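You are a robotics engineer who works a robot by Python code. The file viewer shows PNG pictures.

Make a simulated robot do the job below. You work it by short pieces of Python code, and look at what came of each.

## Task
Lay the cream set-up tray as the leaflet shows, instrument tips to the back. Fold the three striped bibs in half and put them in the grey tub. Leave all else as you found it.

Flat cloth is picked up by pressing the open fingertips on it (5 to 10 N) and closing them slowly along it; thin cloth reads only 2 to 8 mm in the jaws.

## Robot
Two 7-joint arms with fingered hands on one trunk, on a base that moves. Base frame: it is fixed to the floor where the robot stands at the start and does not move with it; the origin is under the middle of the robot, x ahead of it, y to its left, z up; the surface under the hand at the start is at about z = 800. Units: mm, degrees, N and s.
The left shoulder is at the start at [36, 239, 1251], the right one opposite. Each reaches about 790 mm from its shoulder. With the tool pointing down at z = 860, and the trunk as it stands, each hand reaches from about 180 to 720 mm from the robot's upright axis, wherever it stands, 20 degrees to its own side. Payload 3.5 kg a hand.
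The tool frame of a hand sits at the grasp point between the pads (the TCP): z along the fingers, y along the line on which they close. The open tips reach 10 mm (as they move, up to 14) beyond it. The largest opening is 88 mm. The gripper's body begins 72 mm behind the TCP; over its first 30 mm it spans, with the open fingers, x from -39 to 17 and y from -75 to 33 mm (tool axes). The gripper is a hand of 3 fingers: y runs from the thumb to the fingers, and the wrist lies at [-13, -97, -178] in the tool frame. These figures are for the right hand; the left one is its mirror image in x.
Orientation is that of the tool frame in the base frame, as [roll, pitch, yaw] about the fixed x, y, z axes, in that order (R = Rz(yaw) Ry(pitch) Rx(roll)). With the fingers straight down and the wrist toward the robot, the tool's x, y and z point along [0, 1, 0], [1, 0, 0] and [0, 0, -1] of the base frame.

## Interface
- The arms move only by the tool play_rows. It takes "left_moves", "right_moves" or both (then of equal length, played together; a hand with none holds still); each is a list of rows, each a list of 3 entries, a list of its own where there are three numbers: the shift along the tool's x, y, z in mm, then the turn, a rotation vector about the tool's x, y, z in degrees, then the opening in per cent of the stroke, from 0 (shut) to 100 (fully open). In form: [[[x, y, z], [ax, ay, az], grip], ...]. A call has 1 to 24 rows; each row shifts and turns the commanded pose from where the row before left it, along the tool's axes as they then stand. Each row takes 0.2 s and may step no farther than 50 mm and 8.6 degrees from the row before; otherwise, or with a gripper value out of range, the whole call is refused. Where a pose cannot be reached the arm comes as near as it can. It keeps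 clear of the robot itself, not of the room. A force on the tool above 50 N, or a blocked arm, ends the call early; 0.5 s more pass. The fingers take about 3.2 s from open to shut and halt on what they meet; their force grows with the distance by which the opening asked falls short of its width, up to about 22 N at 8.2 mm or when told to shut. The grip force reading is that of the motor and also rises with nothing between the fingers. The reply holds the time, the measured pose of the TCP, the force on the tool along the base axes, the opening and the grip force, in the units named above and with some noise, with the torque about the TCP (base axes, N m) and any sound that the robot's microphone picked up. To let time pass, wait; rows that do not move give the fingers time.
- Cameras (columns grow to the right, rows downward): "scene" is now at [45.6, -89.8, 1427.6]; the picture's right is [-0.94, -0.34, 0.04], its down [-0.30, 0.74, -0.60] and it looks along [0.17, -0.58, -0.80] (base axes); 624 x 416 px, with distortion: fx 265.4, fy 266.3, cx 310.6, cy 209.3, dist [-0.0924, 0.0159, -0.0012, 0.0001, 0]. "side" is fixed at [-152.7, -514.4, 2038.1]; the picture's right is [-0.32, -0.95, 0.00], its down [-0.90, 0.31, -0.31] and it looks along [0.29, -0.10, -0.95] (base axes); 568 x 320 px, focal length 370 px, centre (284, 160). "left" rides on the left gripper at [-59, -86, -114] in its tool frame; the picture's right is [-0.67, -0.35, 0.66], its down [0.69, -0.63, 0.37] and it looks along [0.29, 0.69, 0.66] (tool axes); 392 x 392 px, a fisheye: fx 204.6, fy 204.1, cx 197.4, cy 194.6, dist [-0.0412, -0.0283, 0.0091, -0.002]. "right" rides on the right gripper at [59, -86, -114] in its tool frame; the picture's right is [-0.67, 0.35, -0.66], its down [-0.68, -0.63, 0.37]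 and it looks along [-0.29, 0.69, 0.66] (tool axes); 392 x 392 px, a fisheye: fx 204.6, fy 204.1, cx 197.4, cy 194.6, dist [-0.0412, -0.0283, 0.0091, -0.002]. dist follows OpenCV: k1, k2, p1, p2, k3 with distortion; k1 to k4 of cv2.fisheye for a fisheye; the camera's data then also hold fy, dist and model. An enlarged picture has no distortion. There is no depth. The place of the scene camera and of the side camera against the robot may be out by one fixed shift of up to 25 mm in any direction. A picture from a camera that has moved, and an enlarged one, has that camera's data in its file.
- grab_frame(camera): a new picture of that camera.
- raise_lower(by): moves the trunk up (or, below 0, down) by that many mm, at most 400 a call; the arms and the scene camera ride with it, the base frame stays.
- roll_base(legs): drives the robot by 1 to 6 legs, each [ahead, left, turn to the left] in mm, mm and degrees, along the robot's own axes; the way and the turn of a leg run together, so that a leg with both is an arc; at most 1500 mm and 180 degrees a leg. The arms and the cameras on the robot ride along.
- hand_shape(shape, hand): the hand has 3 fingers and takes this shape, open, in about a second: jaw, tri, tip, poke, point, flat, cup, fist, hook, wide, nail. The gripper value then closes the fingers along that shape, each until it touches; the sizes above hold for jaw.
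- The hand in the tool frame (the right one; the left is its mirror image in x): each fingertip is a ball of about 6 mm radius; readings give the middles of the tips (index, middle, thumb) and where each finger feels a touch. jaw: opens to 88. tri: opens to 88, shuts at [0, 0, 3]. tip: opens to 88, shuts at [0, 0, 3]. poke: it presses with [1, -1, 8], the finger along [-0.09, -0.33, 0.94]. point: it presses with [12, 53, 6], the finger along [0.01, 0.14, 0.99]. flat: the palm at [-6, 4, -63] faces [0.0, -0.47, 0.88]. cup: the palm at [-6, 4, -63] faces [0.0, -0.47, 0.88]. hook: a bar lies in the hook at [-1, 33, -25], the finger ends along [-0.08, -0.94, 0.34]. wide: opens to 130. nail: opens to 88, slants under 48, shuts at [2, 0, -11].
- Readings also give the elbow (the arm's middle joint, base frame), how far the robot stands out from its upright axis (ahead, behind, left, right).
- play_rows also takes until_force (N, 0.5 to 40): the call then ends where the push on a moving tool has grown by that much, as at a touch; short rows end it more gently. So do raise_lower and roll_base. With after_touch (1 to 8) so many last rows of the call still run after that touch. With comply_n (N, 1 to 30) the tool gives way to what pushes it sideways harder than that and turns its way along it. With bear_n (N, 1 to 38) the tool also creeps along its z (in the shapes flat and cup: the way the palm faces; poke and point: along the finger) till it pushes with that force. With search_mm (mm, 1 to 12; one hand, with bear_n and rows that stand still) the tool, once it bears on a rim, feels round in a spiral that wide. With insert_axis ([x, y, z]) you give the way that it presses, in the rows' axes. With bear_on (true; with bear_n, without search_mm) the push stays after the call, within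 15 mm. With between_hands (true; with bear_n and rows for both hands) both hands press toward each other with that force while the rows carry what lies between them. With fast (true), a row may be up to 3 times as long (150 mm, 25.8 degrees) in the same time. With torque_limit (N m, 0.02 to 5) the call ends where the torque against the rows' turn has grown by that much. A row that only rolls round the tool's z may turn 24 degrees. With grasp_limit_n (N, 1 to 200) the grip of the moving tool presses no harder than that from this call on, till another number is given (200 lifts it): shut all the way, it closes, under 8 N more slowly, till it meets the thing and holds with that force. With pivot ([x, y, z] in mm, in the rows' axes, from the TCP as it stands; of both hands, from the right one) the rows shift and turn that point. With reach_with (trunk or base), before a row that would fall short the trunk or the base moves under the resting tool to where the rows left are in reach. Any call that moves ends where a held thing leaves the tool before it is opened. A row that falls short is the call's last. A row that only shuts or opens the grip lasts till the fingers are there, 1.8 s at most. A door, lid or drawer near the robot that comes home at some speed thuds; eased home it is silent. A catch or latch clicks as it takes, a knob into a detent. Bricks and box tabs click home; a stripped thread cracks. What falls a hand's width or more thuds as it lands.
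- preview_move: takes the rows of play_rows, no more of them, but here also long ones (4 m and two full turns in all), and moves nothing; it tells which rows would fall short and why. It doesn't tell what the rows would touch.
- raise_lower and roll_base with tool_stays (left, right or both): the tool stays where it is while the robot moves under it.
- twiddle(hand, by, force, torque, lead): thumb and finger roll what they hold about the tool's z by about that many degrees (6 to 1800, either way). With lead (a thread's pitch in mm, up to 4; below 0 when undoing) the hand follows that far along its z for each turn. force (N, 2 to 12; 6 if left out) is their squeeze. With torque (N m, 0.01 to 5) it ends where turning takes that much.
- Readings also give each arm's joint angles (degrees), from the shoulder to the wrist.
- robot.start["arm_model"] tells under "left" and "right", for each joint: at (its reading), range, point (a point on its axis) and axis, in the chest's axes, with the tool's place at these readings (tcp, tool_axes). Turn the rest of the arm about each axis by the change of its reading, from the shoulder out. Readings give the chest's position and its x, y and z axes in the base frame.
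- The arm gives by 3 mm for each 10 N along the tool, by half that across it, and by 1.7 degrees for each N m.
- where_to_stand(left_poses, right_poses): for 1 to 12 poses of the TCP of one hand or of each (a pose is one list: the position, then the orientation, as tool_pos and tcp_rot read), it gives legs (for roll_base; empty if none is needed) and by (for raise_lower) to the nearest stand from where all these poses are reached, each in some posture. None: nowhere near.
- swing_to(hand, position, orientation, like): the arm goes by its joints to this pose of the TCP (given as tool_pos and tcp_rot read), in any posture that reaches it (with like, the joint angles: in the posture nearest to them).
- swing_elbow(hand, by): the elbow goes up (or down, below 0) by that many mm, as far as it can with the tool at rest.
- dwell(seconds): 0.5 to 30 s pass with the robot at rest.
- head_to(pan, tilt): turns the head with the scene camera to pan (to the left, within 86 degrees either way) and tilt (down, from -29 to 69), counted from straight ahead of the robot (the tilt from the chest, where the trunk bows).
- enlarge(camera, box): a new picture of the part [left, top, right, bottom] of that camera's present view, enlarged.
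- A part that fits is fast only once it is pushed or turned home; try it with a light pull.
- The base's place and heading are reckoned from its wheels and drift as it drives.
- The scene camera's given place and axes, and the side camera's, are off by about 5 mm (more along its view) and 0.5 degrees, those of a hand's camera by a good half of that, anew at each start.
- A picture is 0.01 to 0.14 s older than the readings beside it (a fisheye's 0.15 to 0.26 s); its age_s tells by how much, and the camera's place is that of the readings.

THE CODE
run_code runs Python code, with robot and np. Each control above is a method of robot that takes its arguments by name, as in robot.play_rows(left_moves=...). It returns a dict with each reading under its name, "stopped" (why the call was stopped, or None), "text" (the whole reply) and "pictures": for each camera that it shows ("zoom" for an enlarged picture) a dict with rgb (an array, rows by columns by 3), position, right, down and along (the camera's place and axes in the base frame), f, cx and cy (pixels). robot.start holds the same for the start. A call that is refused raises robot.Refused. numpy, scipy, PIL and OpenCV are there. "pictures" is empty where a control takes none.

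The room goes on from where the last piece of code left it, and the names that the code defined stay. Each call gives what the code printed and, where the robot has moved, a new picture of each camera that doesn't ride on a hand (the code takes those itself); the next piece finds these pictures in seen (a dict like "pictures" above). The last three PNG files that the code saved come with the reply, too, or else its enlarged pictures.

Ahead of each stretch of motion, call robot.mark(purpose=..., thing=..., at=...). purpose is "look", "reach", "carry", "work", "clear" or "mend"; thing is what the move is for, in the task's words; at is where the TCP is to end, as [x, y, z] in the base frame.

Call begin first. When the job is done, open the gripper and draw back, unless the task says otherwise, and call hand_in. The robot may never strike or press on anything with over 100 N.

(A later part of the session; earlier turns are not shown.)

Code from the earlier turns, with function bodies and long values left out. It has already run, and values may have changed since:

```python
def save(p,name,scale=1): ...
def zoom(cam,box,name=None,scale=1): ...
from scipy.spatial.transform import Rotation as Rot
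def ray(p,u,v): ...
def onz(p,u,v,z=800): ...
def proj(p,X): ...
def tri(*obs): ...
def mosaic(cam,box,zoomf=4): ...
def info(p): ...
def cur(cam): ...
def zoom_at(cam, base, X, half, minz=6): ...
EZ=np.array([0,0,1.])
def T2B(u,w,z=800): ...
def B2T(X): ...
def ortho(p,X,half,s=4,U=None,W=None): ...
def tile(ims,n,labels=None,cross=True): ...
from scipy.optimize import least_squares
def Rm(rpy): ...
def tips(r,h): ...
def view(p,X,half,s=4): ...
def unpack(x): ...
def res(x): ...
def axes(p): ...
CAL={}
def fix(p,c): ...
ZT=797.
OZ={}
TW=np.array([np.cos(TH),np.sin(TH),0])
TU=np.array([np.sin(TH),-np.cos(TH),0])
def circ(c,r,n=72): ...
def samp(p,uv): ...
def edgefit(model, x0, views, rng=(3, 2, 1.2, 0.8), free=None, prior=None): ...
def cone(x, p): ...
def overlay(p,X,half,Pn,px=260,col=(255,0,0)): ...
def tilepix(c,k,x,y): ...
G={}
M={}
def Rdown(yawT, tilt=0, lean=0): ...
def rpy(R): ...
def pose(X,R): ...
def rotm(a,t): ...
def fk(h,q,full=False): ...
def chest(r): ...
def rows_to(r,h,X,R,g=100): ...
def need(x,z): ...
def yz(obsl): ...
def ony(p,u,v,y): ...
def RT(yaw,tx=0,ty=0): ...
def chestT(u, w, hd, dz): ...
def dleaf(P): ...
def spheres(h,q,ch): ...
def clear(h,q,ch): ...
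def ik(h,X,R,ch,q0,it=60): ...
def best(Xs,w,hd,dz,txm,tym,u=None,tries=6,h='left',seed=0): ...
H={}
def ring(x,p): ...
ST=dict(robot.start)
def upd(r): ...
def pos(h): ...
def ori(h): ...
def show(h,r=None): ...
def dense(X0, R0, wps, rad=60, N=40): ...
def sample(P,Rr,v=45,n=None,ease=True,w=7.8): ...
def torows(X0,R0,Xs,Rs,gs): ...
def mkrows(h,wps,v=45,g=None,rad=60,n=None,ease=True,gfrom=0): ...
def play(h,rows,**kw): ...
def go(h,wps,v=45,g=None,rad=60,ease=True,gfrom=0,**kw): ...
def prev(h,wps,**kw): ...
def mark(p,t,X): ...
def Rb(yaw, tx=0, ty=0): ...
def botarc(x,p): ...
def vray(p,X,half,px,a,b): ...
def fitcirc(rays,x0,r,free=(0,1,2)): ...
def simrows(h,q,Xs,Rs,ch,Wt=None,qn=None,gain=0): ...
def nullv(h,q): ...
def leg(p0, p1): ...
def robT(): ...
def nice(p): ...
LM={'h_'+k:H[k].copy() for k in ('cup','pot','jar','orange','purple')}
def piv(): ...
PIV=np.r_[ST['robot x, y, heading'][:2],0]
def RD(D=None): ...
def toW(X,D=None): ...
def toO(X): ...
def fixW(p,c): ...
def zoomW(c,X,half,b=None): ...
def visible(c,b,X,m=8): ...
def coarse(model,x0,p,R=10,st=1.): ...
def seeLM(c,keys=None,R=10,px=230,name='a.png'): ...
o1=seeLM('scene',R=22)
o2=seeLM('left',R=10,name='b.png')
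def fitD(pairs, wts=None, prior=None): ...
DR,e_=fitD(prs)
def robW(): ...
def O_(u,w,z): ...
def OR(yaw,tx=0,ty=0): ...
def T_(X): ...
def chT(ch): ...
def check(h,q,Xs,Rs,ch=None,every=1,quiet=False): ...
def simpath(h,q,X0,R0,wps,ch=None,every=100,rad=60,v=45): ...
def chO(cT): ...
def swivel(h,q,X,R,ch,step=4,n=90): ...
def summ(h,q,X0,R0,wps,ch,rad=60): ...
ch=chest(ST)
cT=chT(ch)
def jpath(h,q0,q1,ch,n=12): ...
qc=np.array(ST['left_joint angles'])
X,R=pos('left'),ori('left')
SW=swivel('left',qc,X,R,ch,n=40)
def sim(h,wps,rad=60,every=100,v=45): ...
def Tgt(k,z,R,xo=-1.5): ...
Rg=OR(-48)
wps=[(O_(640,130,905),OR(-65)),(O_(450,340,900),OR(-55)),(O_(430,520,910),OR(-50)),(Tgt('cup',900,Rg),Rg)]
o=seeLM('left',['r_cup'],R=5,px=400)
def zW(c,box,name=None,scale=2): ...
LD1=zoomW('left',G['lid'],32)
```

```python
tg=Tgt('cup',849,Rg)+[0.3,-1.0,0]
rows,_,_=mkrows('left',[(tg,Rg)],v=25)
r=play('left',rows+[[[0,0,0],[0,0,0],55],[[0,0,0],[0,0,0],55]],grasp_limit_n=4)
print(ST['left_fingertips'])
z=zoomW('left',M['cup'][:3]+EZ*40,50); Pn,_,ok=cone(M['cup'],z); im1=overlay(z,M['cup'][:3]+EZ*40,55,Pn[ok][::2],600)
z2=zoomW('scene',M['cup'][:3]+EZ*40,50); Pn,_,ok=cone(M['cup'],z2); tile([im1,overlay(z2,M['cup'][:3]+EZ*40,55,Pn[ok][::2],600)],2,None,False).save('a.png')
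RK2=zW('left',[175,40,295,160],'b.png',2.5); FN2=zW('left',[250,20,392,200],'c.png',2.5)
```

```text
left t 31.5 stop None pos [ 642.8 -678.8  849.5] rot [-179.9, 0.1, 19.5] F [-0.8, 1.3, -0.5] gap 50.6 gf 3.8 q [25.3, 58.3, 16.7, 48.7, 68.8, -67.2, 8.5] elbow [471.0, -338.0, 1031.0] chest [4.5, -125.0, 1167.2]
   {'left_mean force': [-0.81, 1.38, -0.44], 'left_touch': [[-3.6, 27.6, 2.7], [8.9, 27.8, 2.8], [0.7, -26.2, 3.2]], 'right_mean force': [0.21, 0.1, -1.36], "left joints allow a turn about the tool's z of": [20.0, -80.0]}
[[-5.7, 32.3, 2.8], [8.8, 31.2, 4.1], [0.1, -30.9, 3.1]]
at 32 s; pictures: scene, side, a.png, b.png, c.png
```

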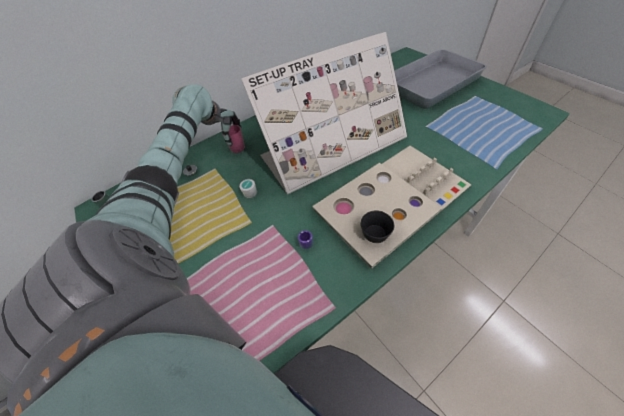

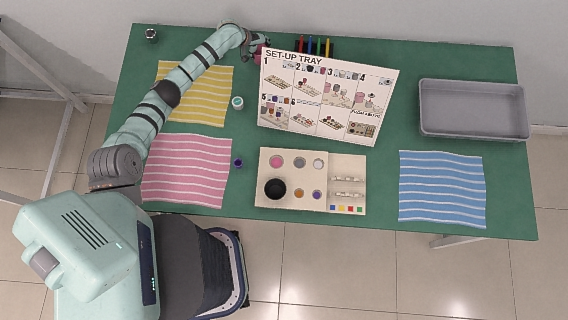

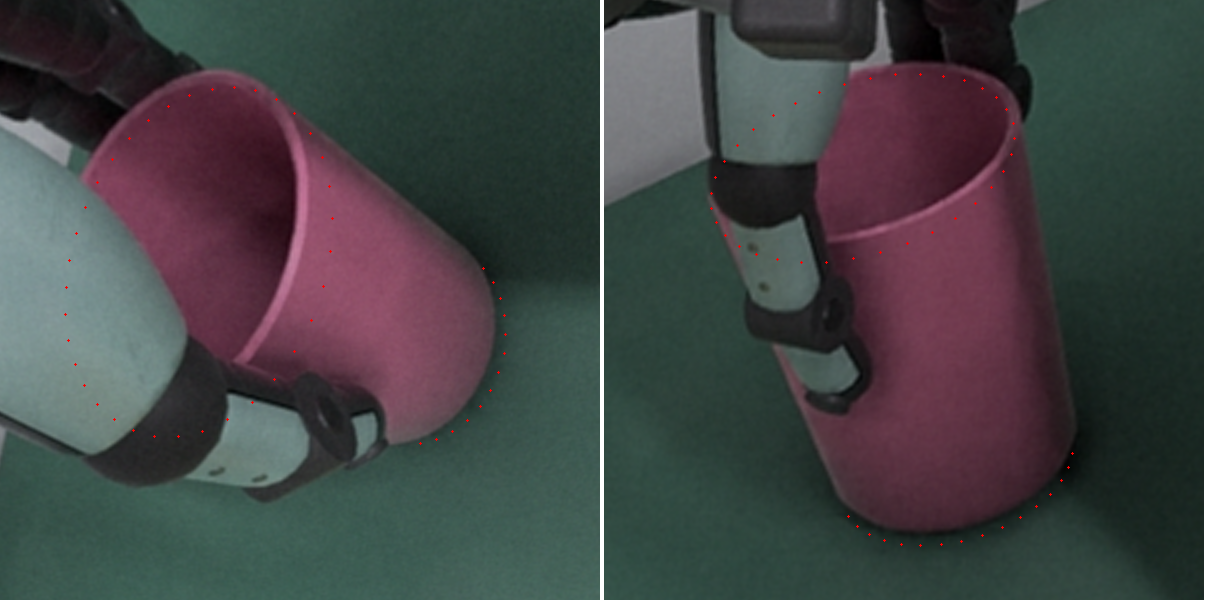

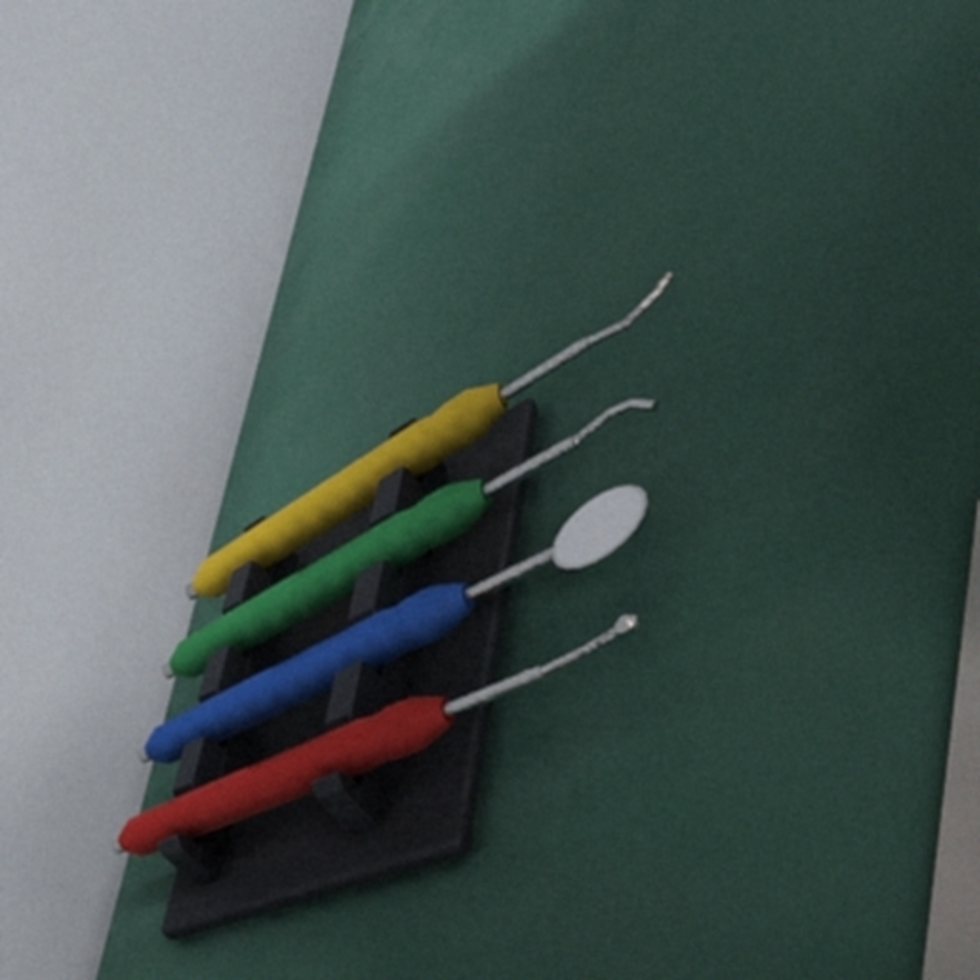

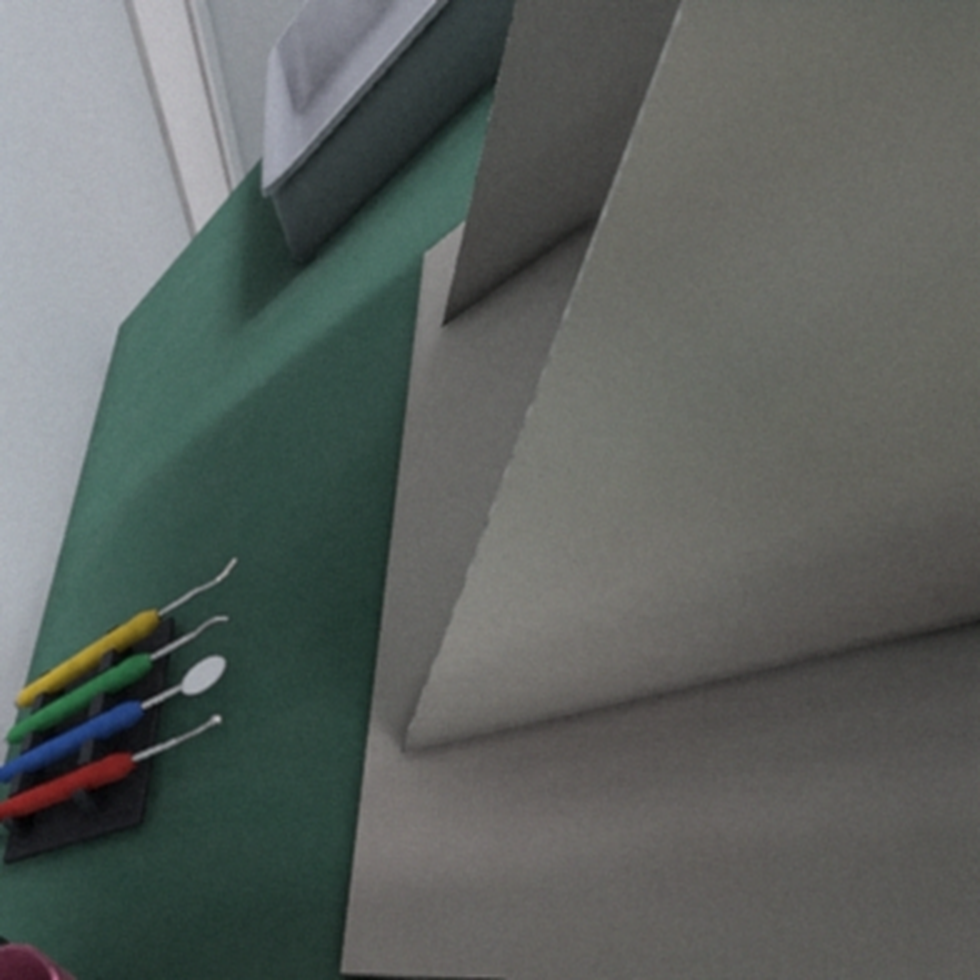

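```python
def cone5(x,p):
    # x: base centre (3), h, rb, rt, tilt about base x, y (deg)
    Rr_=Rot.from_rotvec(np.radians([x[6],x[7],0])).as_matrix(); ax=Rr_[:,2]; c0,N=circ([0,0,0],1); N=N@Rr_.T
    Pt=x[:3]+ax*x[3]+N*x[5]; Pb=x[:3]+N*x[4]; k=(x[5]-x[4])/x[3]
    d=p['position']-Pb; okb=((N-k*ax)*d).sum(1)/np.linalg.norm(d,axis=1)>.08
    Tn=np.cross(ax,N)
    # silhouette lines
    d=p['position']-x[:3]; f=((N-k*ax)*(p['position']-Pb)).sum(1); L=[];LT=[]
    dp=d-ax*(d@ax); D=np.linalg.norm(dp); e1=dp/D; e2=np.cross(ax,e1); ca=np.clip((x[4]+k*(d@ax))/D,-1,1)
    for sg in (1,-1):
        n=e1*ca+sg*e2*np.sqrt(1-ca*ca); a=x[:3]+n*x[4]; b=x[:3]+ax*x[3]+n*x[5]
        for t in np.linspace(.1,.9,12): L.append(a+(b-a)*t); LT.append((b-a)/np.linalg.norm(b-a))
    Pn=np.r_[Pt,Pb,L]; ok=np.r_[np.ones(72,bool),okb,np.ones(24,bool)]
    if 'occ' in p: ok=ok&~p['occ'](Pn)
    return Pn,np.r_[Tn,Tn,LT],ok
def handocc(p,h):
    # rough test: is a point hidden by the thumb or fingers?
    X,R=toW(pos(h)),RD()@ori(h); ft=np.array(ST[h+'_fingertips']); sg=1 if h=='left' else -1
    segs=[(ft[2]+[0,0,3],[0,(ft[2][1]-26)/2,-28],8.5),([0,(ft[2][1]-26)/2,-28],[0,-24,-75],15)]
    for i in (0,1): segs+=[(ft[i]+[0,0,2],[ft[i][0],ft[i][1]*.55+21,-32],8.5)]
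    Sx=np.concatenate([np.array(a)+(np.array(b)-a)*np.linspace(0,1,12)[:,None] for a,b,_ in segs])@R.T+X; Sr=np.repeat([s[2] for s in segs],12)
    o=p['position']
    def f(Pn):
        d=Pn-o; L=np.linalg.norm(d,axis=1); d=d/L[:,None]; t=(Sx-o)@d.T
        dist=np.sqrt(np.maximum(((Sx-o)**2).sum(1)[:,None]-t**2,0)); return ((dist<Sr[:,None])&(t<L[None,:]+5)).any(0)
    return f
Rp=OR(-65); off=ori('left').T@(toO(M['cup'][:3])-pos('left')); print(off)
tgt=toO(H['cup'][:3])+EZ*13-Rp@off
wps=[(pos('left')+EZ*45-TU*8,Rg),(O_(425,450,910),OR(-52)),(O_(500,260,915),OR(-60)),(tgt+EZ*25-TU*15,Rp),(tgt,Rp)]
sim('left',wps,[25,90,90,20]); prev('left',wps,rad=[25,90,90,20])
mark('carry','pink cup',tgt-EZ*23)
r=go('left',wps,rad=[25,90,90,20])
def inhand(k,off,cams=('left','scene','side'),name='a.png',free=(0,1,2,6,7),rng=(4,2.5,1.2,.7),use=('left','scene'),well=None,h='left'):
    Xh=toW(pos(h)+ori(h)@off); x0=np.r_[Xh,M[k][3:],0,0]; V={}
    for c in cams:
        V[c]=zoomW(c,Xh+EZ*x0[3]/2,max(x0[3]/2,x0[5])+16); V[c]['occ']=handocc(V[c],h)
    x,e_=edgefit(cone5,x0,[V[c] for c in use],rng=rng,free=list(free),prior=[3,3,2,1,1,1,4,4])
    print('base',x[:3],'d',x[:3]-Xh,'tilt',x[6:],'res',round(e_,2)); ims=[]
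    for c in cams:
        Pn,_,ok=cone5(x,V[c]); Pn=Pn[ok][::2]
        if well is not None: Pn=np.r_[Pn,circ(well[:3],well[3],24)[0]]
        ims.append(overlay(V[c],Xh+EZ*x0[3]/3,max(x0[3]/2,x0[5])+20,Pn,560))
    tile(ims,3,None,False).save(name); return x,V
x,V=inhand('cup',off,well=H['cup'])
o=seeLM('left',['h_pot','h_jar','h_orange','h_purple','h_cup'],R=4,name='b.png')
```

```text
[ 1.58 -0.23 52.5 ]
0 tcp [522. 605. 870.] q [ 24.  60.  18.  52.  70. -71.  12.] elb [ 270.  320. 1034.] leaf 57 low 185 lim 50 err 0.0
13 tcp [624. 198. 881.] q [  21.   49.  -17.  123.   60. -106.   82.] elb [280. 279. 973.] leaf 145 low 124 lim 21 err 0.0
   min leaf 57, arm over table 124, joint margin 7, err 0.0
14 rows: in reach
left t 35.3 stop None pos [ 229.7 -609.5  879.9] rot [-180.0, 0.0, 2.1] F [-1.6, 1.4, -1.6] gap 50.4 gf 4.3 q [19.8, 47.8, -15.0, 123.9, 59.9, -106.2, 81.0] elbow [433.0, -320.0, 967.0] chest [3.5, -124.9, 1166.9]
   {'left_touch': [[-4.2, 26.5, 3.4], [8.3, 26.9, 3.2], [0.0, -25.8, 3.9]], "left joints allow a turn about the tool's z of": [300.0, -90.0]}
base [ 227.7  -609.27  828.63] d [-0.03 -1.28  1.23] tilt [1.83 2.45] res 0.18
left h_pot [2.8  1.08] 1.87 0.18
left h_jar [3.03 2.16] 1.86 0.11
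left h_orange [3.32 0.86] 1.99 0.11
left h_purple [3.6  1.54] 2.0 0.11
left h_cup [2.74 0.25] 1.1 0.1
at 35 s; pictures: scene, side, a.png, b.png
```

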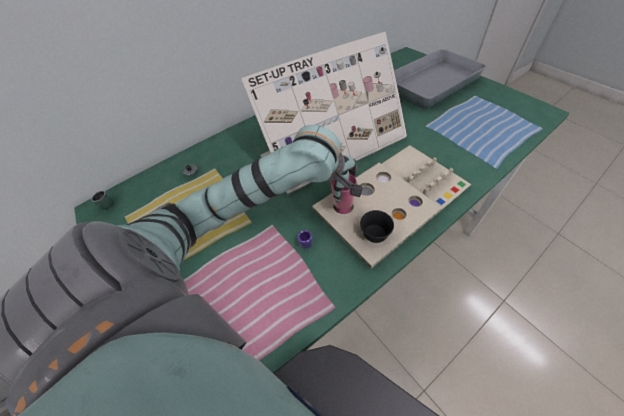

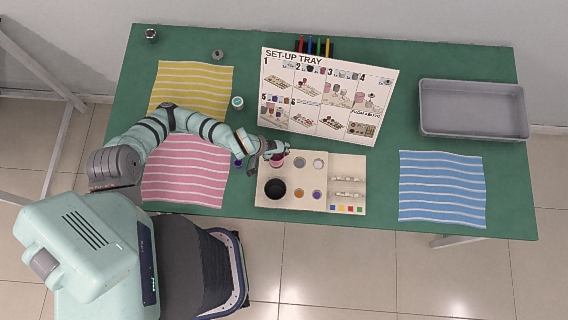

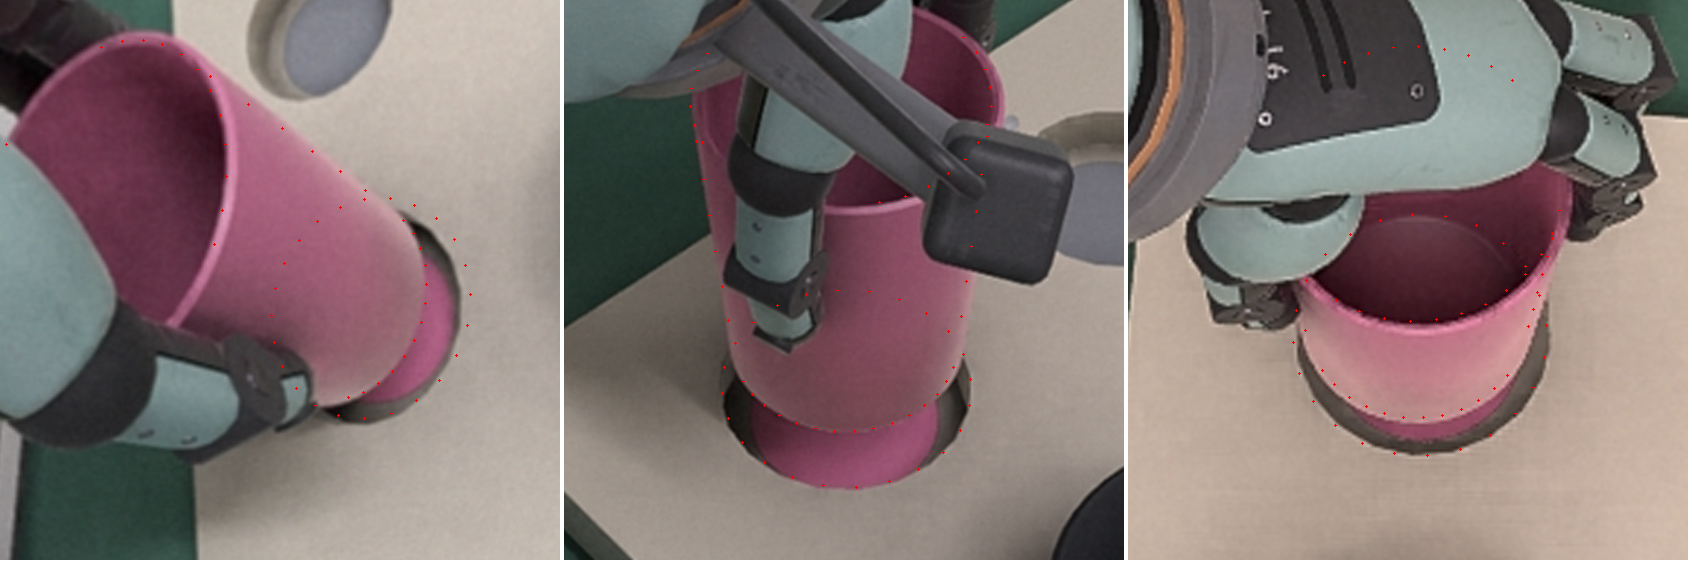

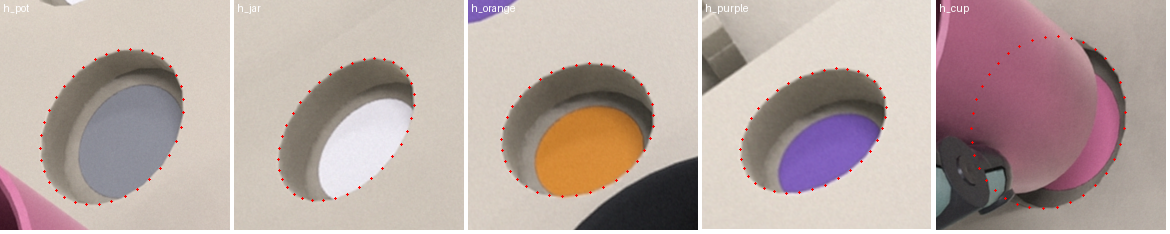

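```python
OB=[]   # (camera, raw pose, ray in camera axes, landmark, stand)
def addobs(c,k,z,X,stand):
    d=np.array(X[:3])-z['position']; d/=np.linalg.norm(d); OB.append((c,z['raw'],axes(z).T@d,k,stand))
for k,(z,x_) in o1.items():
    if k!='r_orange': addobs('scene',k,z,x_,'A')
for k,(z,x_) in o2.items():
    if k!='h_purple': addobs('left',k,z,x_,'A')
for k,(z,x_) in o.items(): addobs('left',k,z,x_,'A')
o3=seeLM('scene',['h_jar','h_orange','h_purple','r_jar','r_purple','r_pot','h_cup'],R=4,name=None)
for k,(z,x_) in o3.items(): addobs('scene',k,z,x_,'A')
o4=seeLM('side',['h_pot','h_jar','h_orange','h_purple','r_jar','r_purple','r_pot'],R=3,name=None)
for k,(z,x_) in o4.items(): addobs('side',k,z,x_,'A')
# the held cup in each camera, with the same tilt and height
for c in ('left','scene','side'):
    xx,e_=edgefit(cone5,x,[V[c]],rng=(2,1.2,.7),free=[0,1]); print(c,xx[:3]-H['cup'][:3],e_)
xx,e_=edgefit(cone5,x,[V['scene'],V['side']],rng=(2,1.2,.7),free=[0,1,2,6,7],prior=[3,3,2,1,1,1,4,4]); print('scene+side',xx[:3]-H['cup'][:3],xx[6:],e_)
xl,e_=edgefit(cone5,x,[V['left']],rng=(2,1.2,.7),free=[0,1,2,6,7],prior=[3,3,2,1,1,1,4,4]); print('left',xl[:3]-H['cup'][:3],xl[6:],e_)
```

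```text
scene h_jar [-0.03  0.35] 1.68 0.07
scene h_orange [-0.22  0.27] 2.0 0.05
scene h_purple [-0.21 -0.05] 2.0 0.05
scene r_jar [-2.23 -1.14] 0.63 0.36
scene r_purple [0.47 0.82] 1.96 0.05
scene r_pot [0.81 1.6 ] 1.87 0.11
scene h_cup [0.09 0.72] 1.32 0.09
side h_pot [ 0.1  -0.87] 2.0 0.06
side h_jar [ 0.14 -0.83] 2.0 0.06
side h_orange [-0.06 -0.79] 2.0 0.04
side h_purple [-0.03 -0.84] 2.0 0.04
side r_jar [0.08 0.04] 2.0 0.06
side r_purple [ 0.11 -0.02] 1.77 0.07
side r_pot [0.12 0.08] 2.0 0.15
left [ 0.51 -0.04 13.55] 0.17853109315794152
scene [ 0.27  0.5  13.55] 0.18376833804257145
side [-0.62  0.54 13.55] 0.14309562526485875
scene+side [-0.57  0.58 13.63] [1.77 2.87] 0.21915426793457296
left [ 0.79  0.41 13.81] [2.43 1.98] 0.12030809657570643
at 35 s; pictures: 441_zoom.png, 442_zoom.png, 443_zoom.png
```

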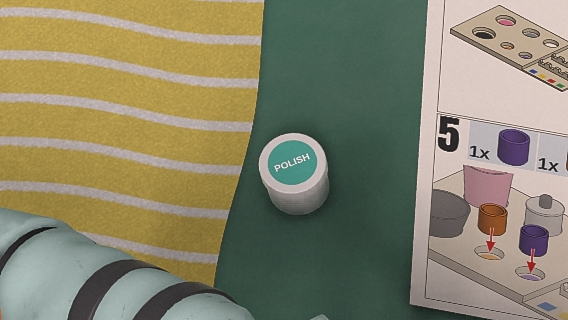

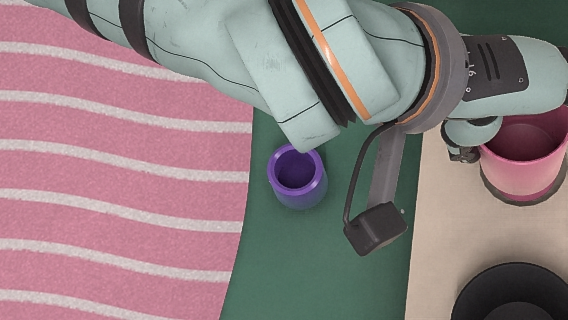

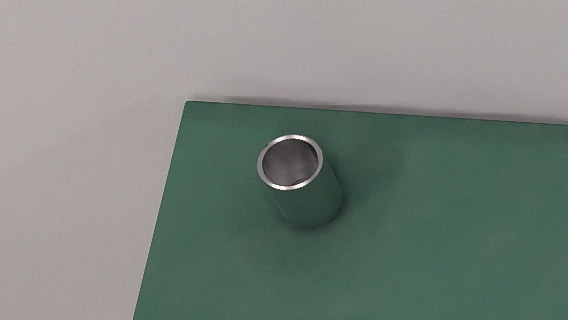

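```python
def place_pose(h,base_now,tilt,base_to):
    Rc=RD().T@Rot.from_rotvec(-np.radians([tilt[0],tilt[1],0])).as_matrix()@RD()
    return toO(base_to)+Rc@(pos(h)-toO(base_now)), Rc@ori(h)
bn=H['cup'][:3]+[-0.6,0.6,13.6]; 
X1,R1=place_pose('left',bn,(2.0,2.3),H['cup'][:3]+[0,-0.4,3]); X2=X1-EZ*15
mark('carry','pink cup',X2+EZ*2)
r=go('left',[(X1,R1),(X2,R1)],v=6,rad=3,until_force=5,ease=False)
print(pos('left')-X2)
off2=ori('left').T@(toO(H['cup'][:3]-EZ*10)-pos('left'))
x,V=inhand('cup',off2,well=H['cup'],free=(0,1,2),use=('scene','side'),rng=(1.5,.7))
```

```text
left t 36.8 stop None pos [ 228.6 -607.6  854.3] rot [178.1, -2.3, 2.2] F [-0.9, 1.0, 0.8] gap 50.2 gf 4.2 q [17.6, 46.3, -18.5, 122.9, 50.9, -101.9, 79.4] elbow [429.0, -309.0, 957.0] chest [3.5, -124.8, 1166.9]
   {'left_touch': [[-3.3, 26.7, 3.1], [8.9, 27.6, 2.3], [-0.7, -25.2, 2.0]], "left joints allow a turn about the tool's z of": [300.0, -100.0]}
[0.36 1.12 0.11]
base [ 227.41 -609.5   804.87] d [ 0.16 -0.02 -0.21] tilt [0. 0.] res 0.22
at 37 s; pictures: scene, side, a.png
```

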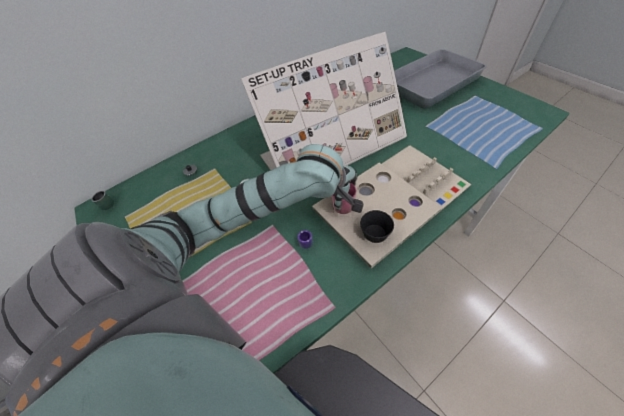

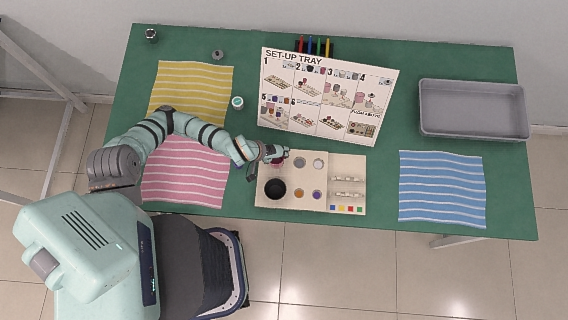

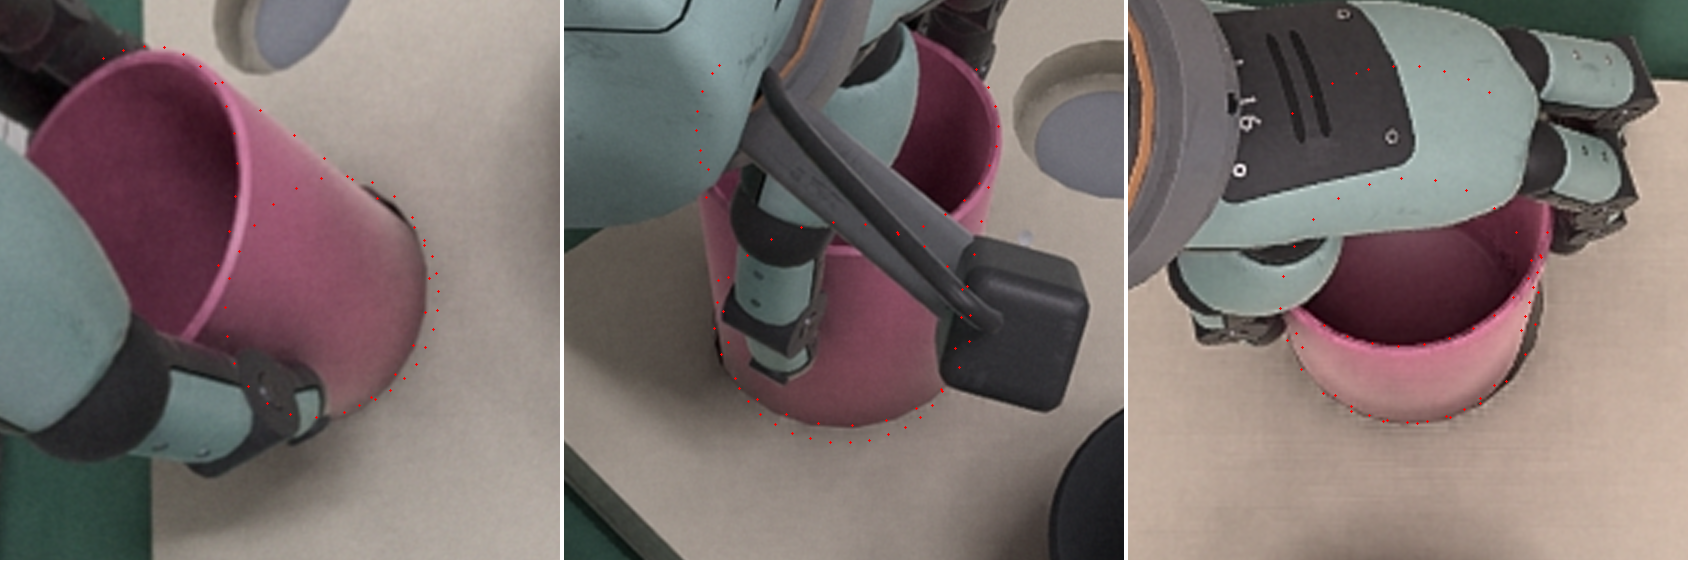

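```python
Rg=OR(-42); pre=Tgt('jar',866,Rg)
wps=[(pos('left')+EZ*55,ori('left')),(O_(520,270,912),OR(-55)),(pre+EZ*18-TW*12,Rg),(pre,Rg)]
sim('left',wps,[22,60,15]); prev('left',wps,rad=[22,60,15])
mark('clear','pink cup',pos('left')+EZ*55)
rows,Xs,_=mkrows('left',wps,g=80,rad=[22,60,15])
r=play('left',[[[0,0,0],[0,0,0],80]]+rows[:2])
mark('reach','white jar',Tgt('jar',829,Rg))
r=play('left',[[a,b,72] for a,b,_ in rows[2:]])
o=seeLM('left',['r_jar','r_purple'],R=5,px=400,name='a.png')
for k,(z,x_) in o.items(): addobs('left',k,z,x_,'A')
x0=np.r_[H['cup'][:2],805.2,M['cup'][3:],0,0]; vs=[zoomW(c,x0[:3]+EZ*35,50) for c in ('scene','side')]
def cone5top(x,p):
    Pn,Tn,ok=cone5(x,p); ok=ok.copy(); ok[72:144]=False; return Pn,Tn,ok
xx,e_=edgefit(cone5top,x0,vs,rng=(2,1.2,.7),free=[0,1,2,6,7],prior=[3,3,2,1,1,1,4,4]); print(xx-x0,e_)
tile([overlay(p,x0[:3]+EZ*35,55,cone5top(xx,p)[0][:72:2],450) for p in vs],2,None,False).save('b.png')
```

```text
0 tcp [621. 196. 874.] q [  19.   47.  -17.  124.   55. -107.   81.] elb [276. 269. 961.] leaf 146 low 112 lim 20 err 0.0
8 tcp [467. 408. 866.] q [-13.  54.  22. 116.  61. -86.  64.] elb [119. 270. 998.] leaf 52 low 149 lim 28 err 0.0
   min leaf 44, arm over table 112, joint margin 10, err 0.0
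9 rows: in reach
left t 38.8 stop None pos [ 240.1 -601.4  908.7] rot [178.0, -2.3, 2.7] F [-1.2, -0.1, -1.8] gap 72.5 gf 0.1 q [20.0, 49.7, -12.5, 128.7, 63.4, -112.9, 84.4] elbow [440.0, -321.0, 976.0] chest [3.6, -124.8, 1166.9]
   {"left joints allow a turn about the tool's z of": [310.0, -30.0]}
left t 41.3 stop None pos [ 483.5 -550.2  866.1] rot [-180.0, 0.2, 25.1] F [-0.9, 1.1, 0.2] gap 63.5 gf 0.1 q [-12.8, 53.2, 21.7, 115.0, 61.4, -86.4, 63.3] elbow [489.0, -175.0, 998.0] chest [4.2, -123.9, 1168.1]
   {"left joints allow a turn about the tool's z of": [280.0, -160.0]}
left r_jar [ 1.39 -0.29] 1.53 0.12
[-0.19 -0.84 -2.91  0.    0.    0.   -0.33  1.21] 0.16188289482884713
at 41 s; pictures: scene, side, b.png
```

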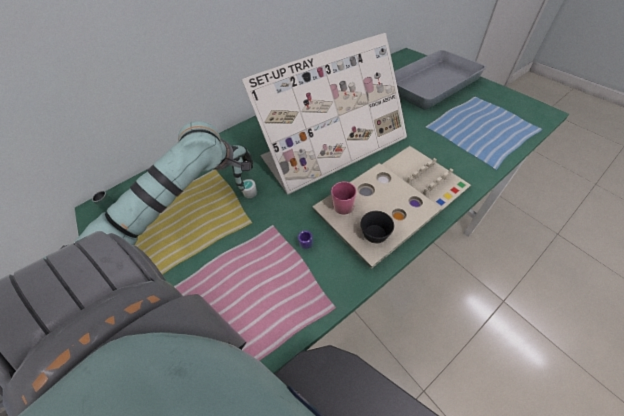

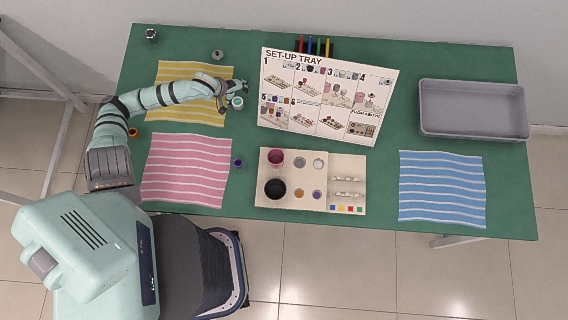

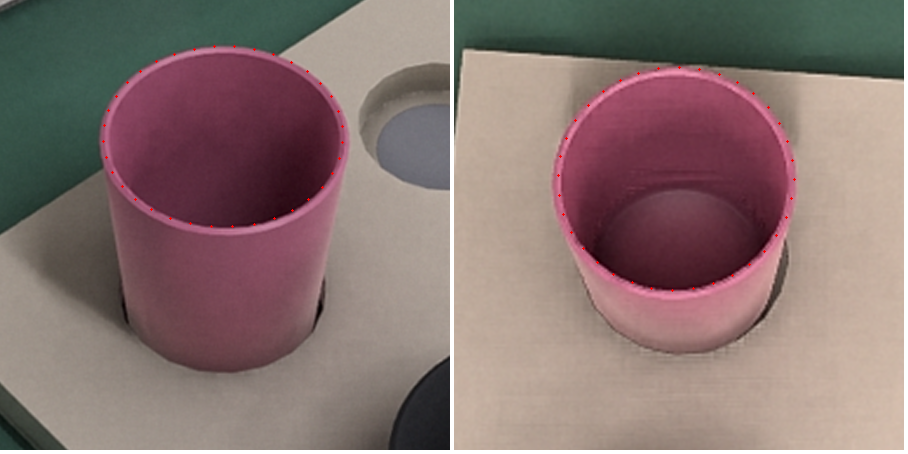

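```python
DZ=0.
def toW(X,D=None):
    D=DR if D is None else D; return (np.array(X,float)-PIV)@RD(D).T+PIV+np.r_[D[:2],DZ]
def toO(X): return (np.array(X,float)-PIV-np.r_[DR[:2],DZ])@RD()+PIV
CAL0={c:{k:v.copy() for k,v in CAL[c].items()} for c in CAL}
def bundle(OBs,verbose=True):
    keys=sorted({o[3] for o in OBs}); nk=len(keys)
    def unp(x): return x[:3],x[3:6],x[6:9],x[9],x[10:13],x[13:16],{k:LM[k][:3]+x[16+3*i:19+3*i] for i,k in enumerate(keys)}
    def f(x):
        dpl,rl,D,dz,dps,rs,L=unp(x); r=[]
        for c,raw,dc,k,st in OBs:
            A=axes(raw); u_,_,vt=np.linalg.svd(A); A=u_@vt; o=np.array(raw['position'],float)
            if c=='left': o=o+A@dpl; A=A@Rot.from_rotvec(np.radians(rl)).as_matrix()
            elif c=='scene': o=o+dps; A=A@Rot.from_rotvec(np.radians(rs)).as_matrix()
            else: o=o+CAL[c]['dp']; A=A@Rot.from_rotvec(CAL[c]['rl']).as_matrix()
            if c!='side': o=RD(D)@(o-PIV)+PIV+np.r_[D[:2],dz]; A=RD(D)@A
            d=A@dc; v=L[k]-o; r+=list((v-d*(v@d))/(.5 if c=='left' else .35))
        r+=list((dpl-CAL0['left']['dpl']*.5)/1.6)+list((rl-np.degrees(CAL0['left']['rl'])*.5)/.22)+list((dps-CAL0['scene']['dp'])/3)+list((rs-np.degrees(CAL0['scene']['rl']))/.25)+[dz/2.5]+list(x[16:]/.7)
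        return np.array(r)
    x0=np.r_[CAL['left']['dpl'],np.degrees(CAL['left']['rl']),DR,DZ,CAL['scene']['dp'],np.degrees(CAL['scene']['rl']),np.zeros(3*nk)]
    s=least_squares(f,x0,loss='soft_l1',f_scale=1.5); out=unp(s.x); sd=np.sqrt(np.diag(np.linalg.inv(s.jac.T@s.jac)))
    if verbose:
        print('left',out[0],out[1],'was',x0[:6]); print('D',out[2],out[3],'scene',out[4],out[5]); print('sd',sd[:10])
        print({k:(out[6][k]-LM[k][:3]).round(1).tolist() for k in keys})
        print([(o[0][:2],o[3],round(float(np.linalg.norm(s.fun[3*i:3*i+3])*(.5 if o[0]=='left' else .35)),1)) for i,o in enumerate(OBs)])
    return out
OB=[o_ for o_ in OB if not(o_[0]=='scene' and o_[3]=='r_jar' and o_ is [p for p in OB if p[0]=='scene' and p[3]=='r_jar'][-1])]
out=bundle(OB)
```

```text
left [-1.6   0.37 -1.8 ] [ 0.28 -0.02  0.02] was [-0.77 -0.08 -1.61  0.32  0.01  0.13]
D [-3.5   2.87 -0.41] 1.2675831895443685 scene [14.    7.19 -2.2 ] [ 0.31 -0.51  0.24]
sd [1.45 1.26 1.36 0.09 0.13 0.09 1.3  1.34 0.13 1.47]
{'h_cup': [0.1, -0.4, -0.0], 'h_jar': [0.3, -0.7, -0.7], 'h_orange': [-0.1, -0.7, -0.2], 'h_pot': [0.2, -0.8, -0.5], 'h_purple': [0.0, -0.6, -0.1], 'r_cup': [-0.4, -0.1, 0.1], 'r_jar': [-0.2, -0.0, 0.2], 'r_pot': [0.0, 0.1, 0.5], 'r_purple': [-0.2, -0.0, 0.8]}
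[('sc', 'h_cup', 0.3), ('sc', 'h_pot', 0.1), ('sc', 'h_jar', 0.0), ('sc', 'h_orange', 0.2), ('sc', 'h_purple', 0.3), ('sc', 'r_cup', 0.2), ('sc', 'r_pot', 0.4), ('sc', 'r_jar', 0.1), ('sc', 'r_purple', 0.5), ('le', 'h_cup', 0.5), ('le', 'h_pot', 0.4), ('le', 'h_jar', 0.5), ('le', 'h_orange', 0.5), ('le', 'r_cup', 0.3), ('le', 'r_jar', 0.8), ('le', 'r_purple', 0.5), ('le', 'h_pot', 0.5), ('le', 'h_jar', 0.3), ('le', 'h_orange', 0.3), ('le', 'h_purple', 0.3), ('le', 'h_cup', 0.6), ('sc', 'h_jar', 0.2), ('sc', 'h_orange', 0.4), ('sc', 'h_purple', 0.4), ('sc', 'r_purple', 0.2), ('sc', 'r_pot', 0.8), ('sc', 'h_cup', 0.3), ('si', 'h_pot', 0.2), ('si', 'h_jar', 0.2), ('si', 'h_orange', 0.1), ('si', 'h_purple', 0.2), ('si', 'r_jar', 0.1), ('si', 'r_purple', 0.0), ('si', 'r_pot', 0.2), ('le', 'r_jar', 0.7)]
at 41 s; pictures: none, as the robot has not moved
```

```python
def applyB(out):
    global DR,DZ
    CAL['left']['dpl']=out[0].copy(); CAL['left']['rl']=np.radians(out[1]); DR=out[2].copy(); DZ=float(out[3]); CAL['scene']['dp']=out[4].copy(); CAL['scene']['rl']=np.radians(out[5])
    for k,v in out[6].items():
        LM[k][:3]=v
        if k.startswith('h_'): H[k[2:]][:3]=v
        elif k[2:] in M: M[k[2:]][:2]=v[:2]
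applyB(out)
def Tgt(k,z,R,xo=-1.5): return toO(np.r_[M[k][:2],z])+R@[xo,0,0]
o=seeLM('left',['r_jar'],R=3,name=None); d_=(o['r_jar'][1]-LM['r_jar'])[:3]
Rg=OR(-42); tg=Tgt('jar',830,Rg)+d_*.7
rows,_,_=mkrows('left',[(tg,Rg)],v=22)
r=play('left',rows+[[[0,0,0],[0,0,0],38],[[0,0,0],[0,0,0],38]],grasp_limit_n=8)
print(ST['left_fingertips'],T_(pos('left')))
off=ori('left').T@(toO(M['jar'][:3])-pos('left')); print(off)
x,V=inhand('jar',off,use=('left',),rng=(2,1.2,.7))
```

```text
left r_jar [-0.27 -0.78] 1.36 0.23
left t 43.9 stop None pos [ 486.9 -548.3  828.5] rot [-179.9, -0.3, 25.0] F [-0.9, 2.3, 0.3] gap 34.4 gf 4.9 q [-12.8, 49.7, 18.4, 111.4, 55.1, -80.5, 59.4] elbow [478.0, -170.0, 983.0] chest [4.2, -123.8, 1168.1]
   {'left_mean force': [-0.92, 2.23, 0.25], 'left_touch': [[-3.6, 19.8, 3.3], [8.2, 17.3, 2.6], [0.1, -19.2, 2.5]], 'right_mean force': [0.07, 0.11, -1.27], "left joints allow a turn about the tool's z of": [270.0, -160.0]}
[[-4.8, 22.6, 3.2], [9.9, 21.6, 3.2], [-0.5, -24.8, 2.9]] [467.92 408.12 829.77]
[ 1.83 -0.14 32.78]
base [ 482.26 -550.93  802.06] d [ 0.19 -3.14  5.06] tilt [-6.51 -6.5 ] res 0.17
at 44 s; pictures: scene, side, a.png
```

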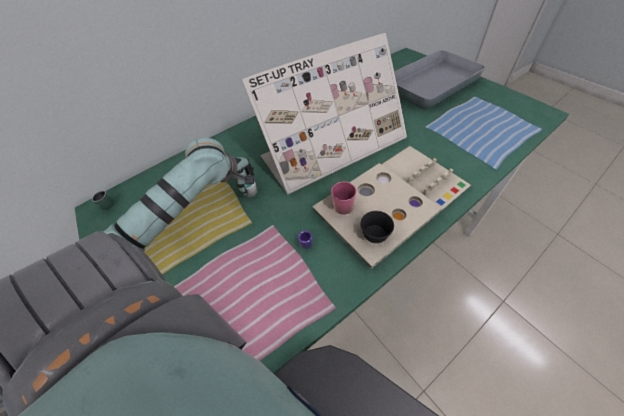

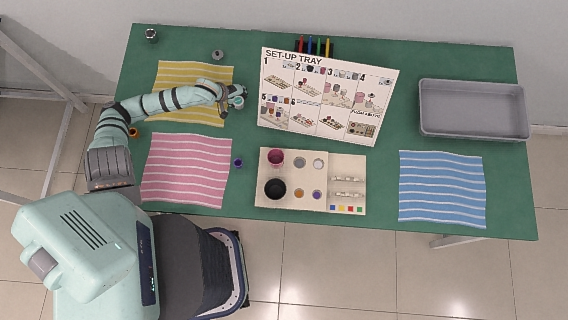

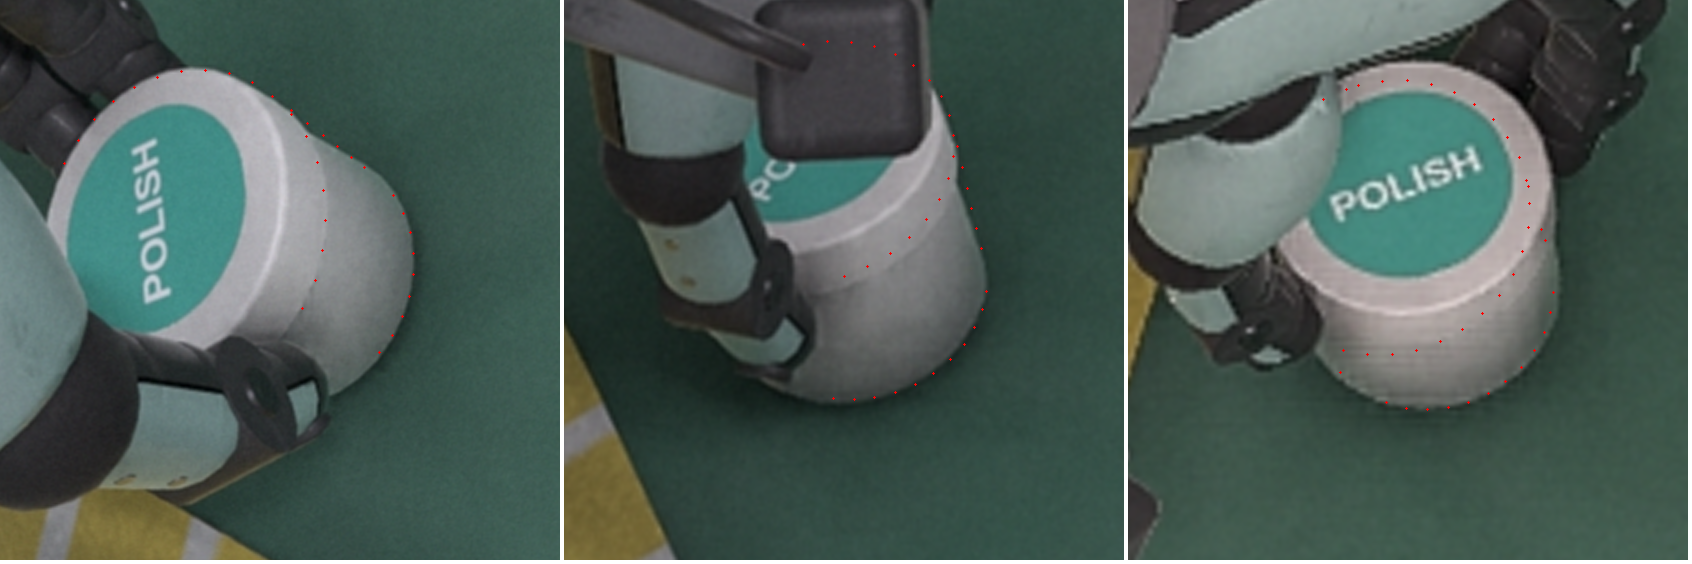

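```python
xl_,e_=edgefit(ring,np.r_[M['jar'][:2],832.3,15.2],[OZ['side','jar'],OZ['scene','jar']],rng=(1.5,.7)); print('label',xl_,e_)
RL=xl_[3]; HL=xl_[2]-ZT
def jarm(x,p):
    Rr_=Rot.from_rotvec(np.radians([x[6],x[7],0])).as_matrix(); ax=Rr_[:,2]; _,N=circ([0,0,0],1); N=N@Rr_.T; Tn=np.cross(ax,N)
    Pl=x[:3]+ax*HL+N*RL; Pb=x[:3]+N*x[4]; d=p['position']-Pb; okb=(N*d).sum(1)/np.linalg.norm(d,axis=1)>.08
    Pn=np.r_[Pl,Pb]; ok=np.r_[np.ones(72,bool),okb]
    if 'occ' in p: ok=ok&~p['occ'](Pn)
    return Pn,np.r_[Tn,Tn],ok
def fitobj(model,x0,V,use,rng=(3,2,1.2,.7),free=(0,1,2,6,7),name='a.png',well=None,half=38):
    x,e_=edgefit(model,x0,[V[c] for c in use],rng=rng,free=list(free),prior=[3,3,3,1,1,1,5,5]); ims=[]
    for c in V:
        Pn,_,ok=model(x,V[c]); Pn=Pn[ok][::2]
        if well is not None: Pn=np.r_[Pn,circ(well[:3],well[3],24)[0]]
        ims.append(overlay(V[c],x0[:3]+EZ*x0[3]/3,half,Pn,560))
    if name: tile(ims,3,None,False).save(name)
    print(use,'base',x[:3],'d',(x-x0)[:3],'tilt',x[6:],'res',round(e_,2)); return x
x0=np.r_[M['jar'],0,0]+[2,-1,2,0,0,0,0,0]
x=fitobj(jarm,x0,V,('left',),name=None); x=fitobj(jarm,x0,V,('left','side'))
off=ori('left').T@(toO(x[:3])-pos('left')); print(off)
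```

```text
label [ 482.12 -547.81  833.41   14.97] 0.04566697776836827
('left',) base [ 482.51 -550.9   799.06] d [-1.56 -2.1   0.06] tilt [-0.36  1.03] res 0.04
('left', 'side') base [ 482.88 -550.81  798.56] d [-1.18 -2.01 -0.44] tilt [0.44 0.93] res 0.07
[ 1.33  2.93 31.21]
at 44 s; pictures: a.png
```

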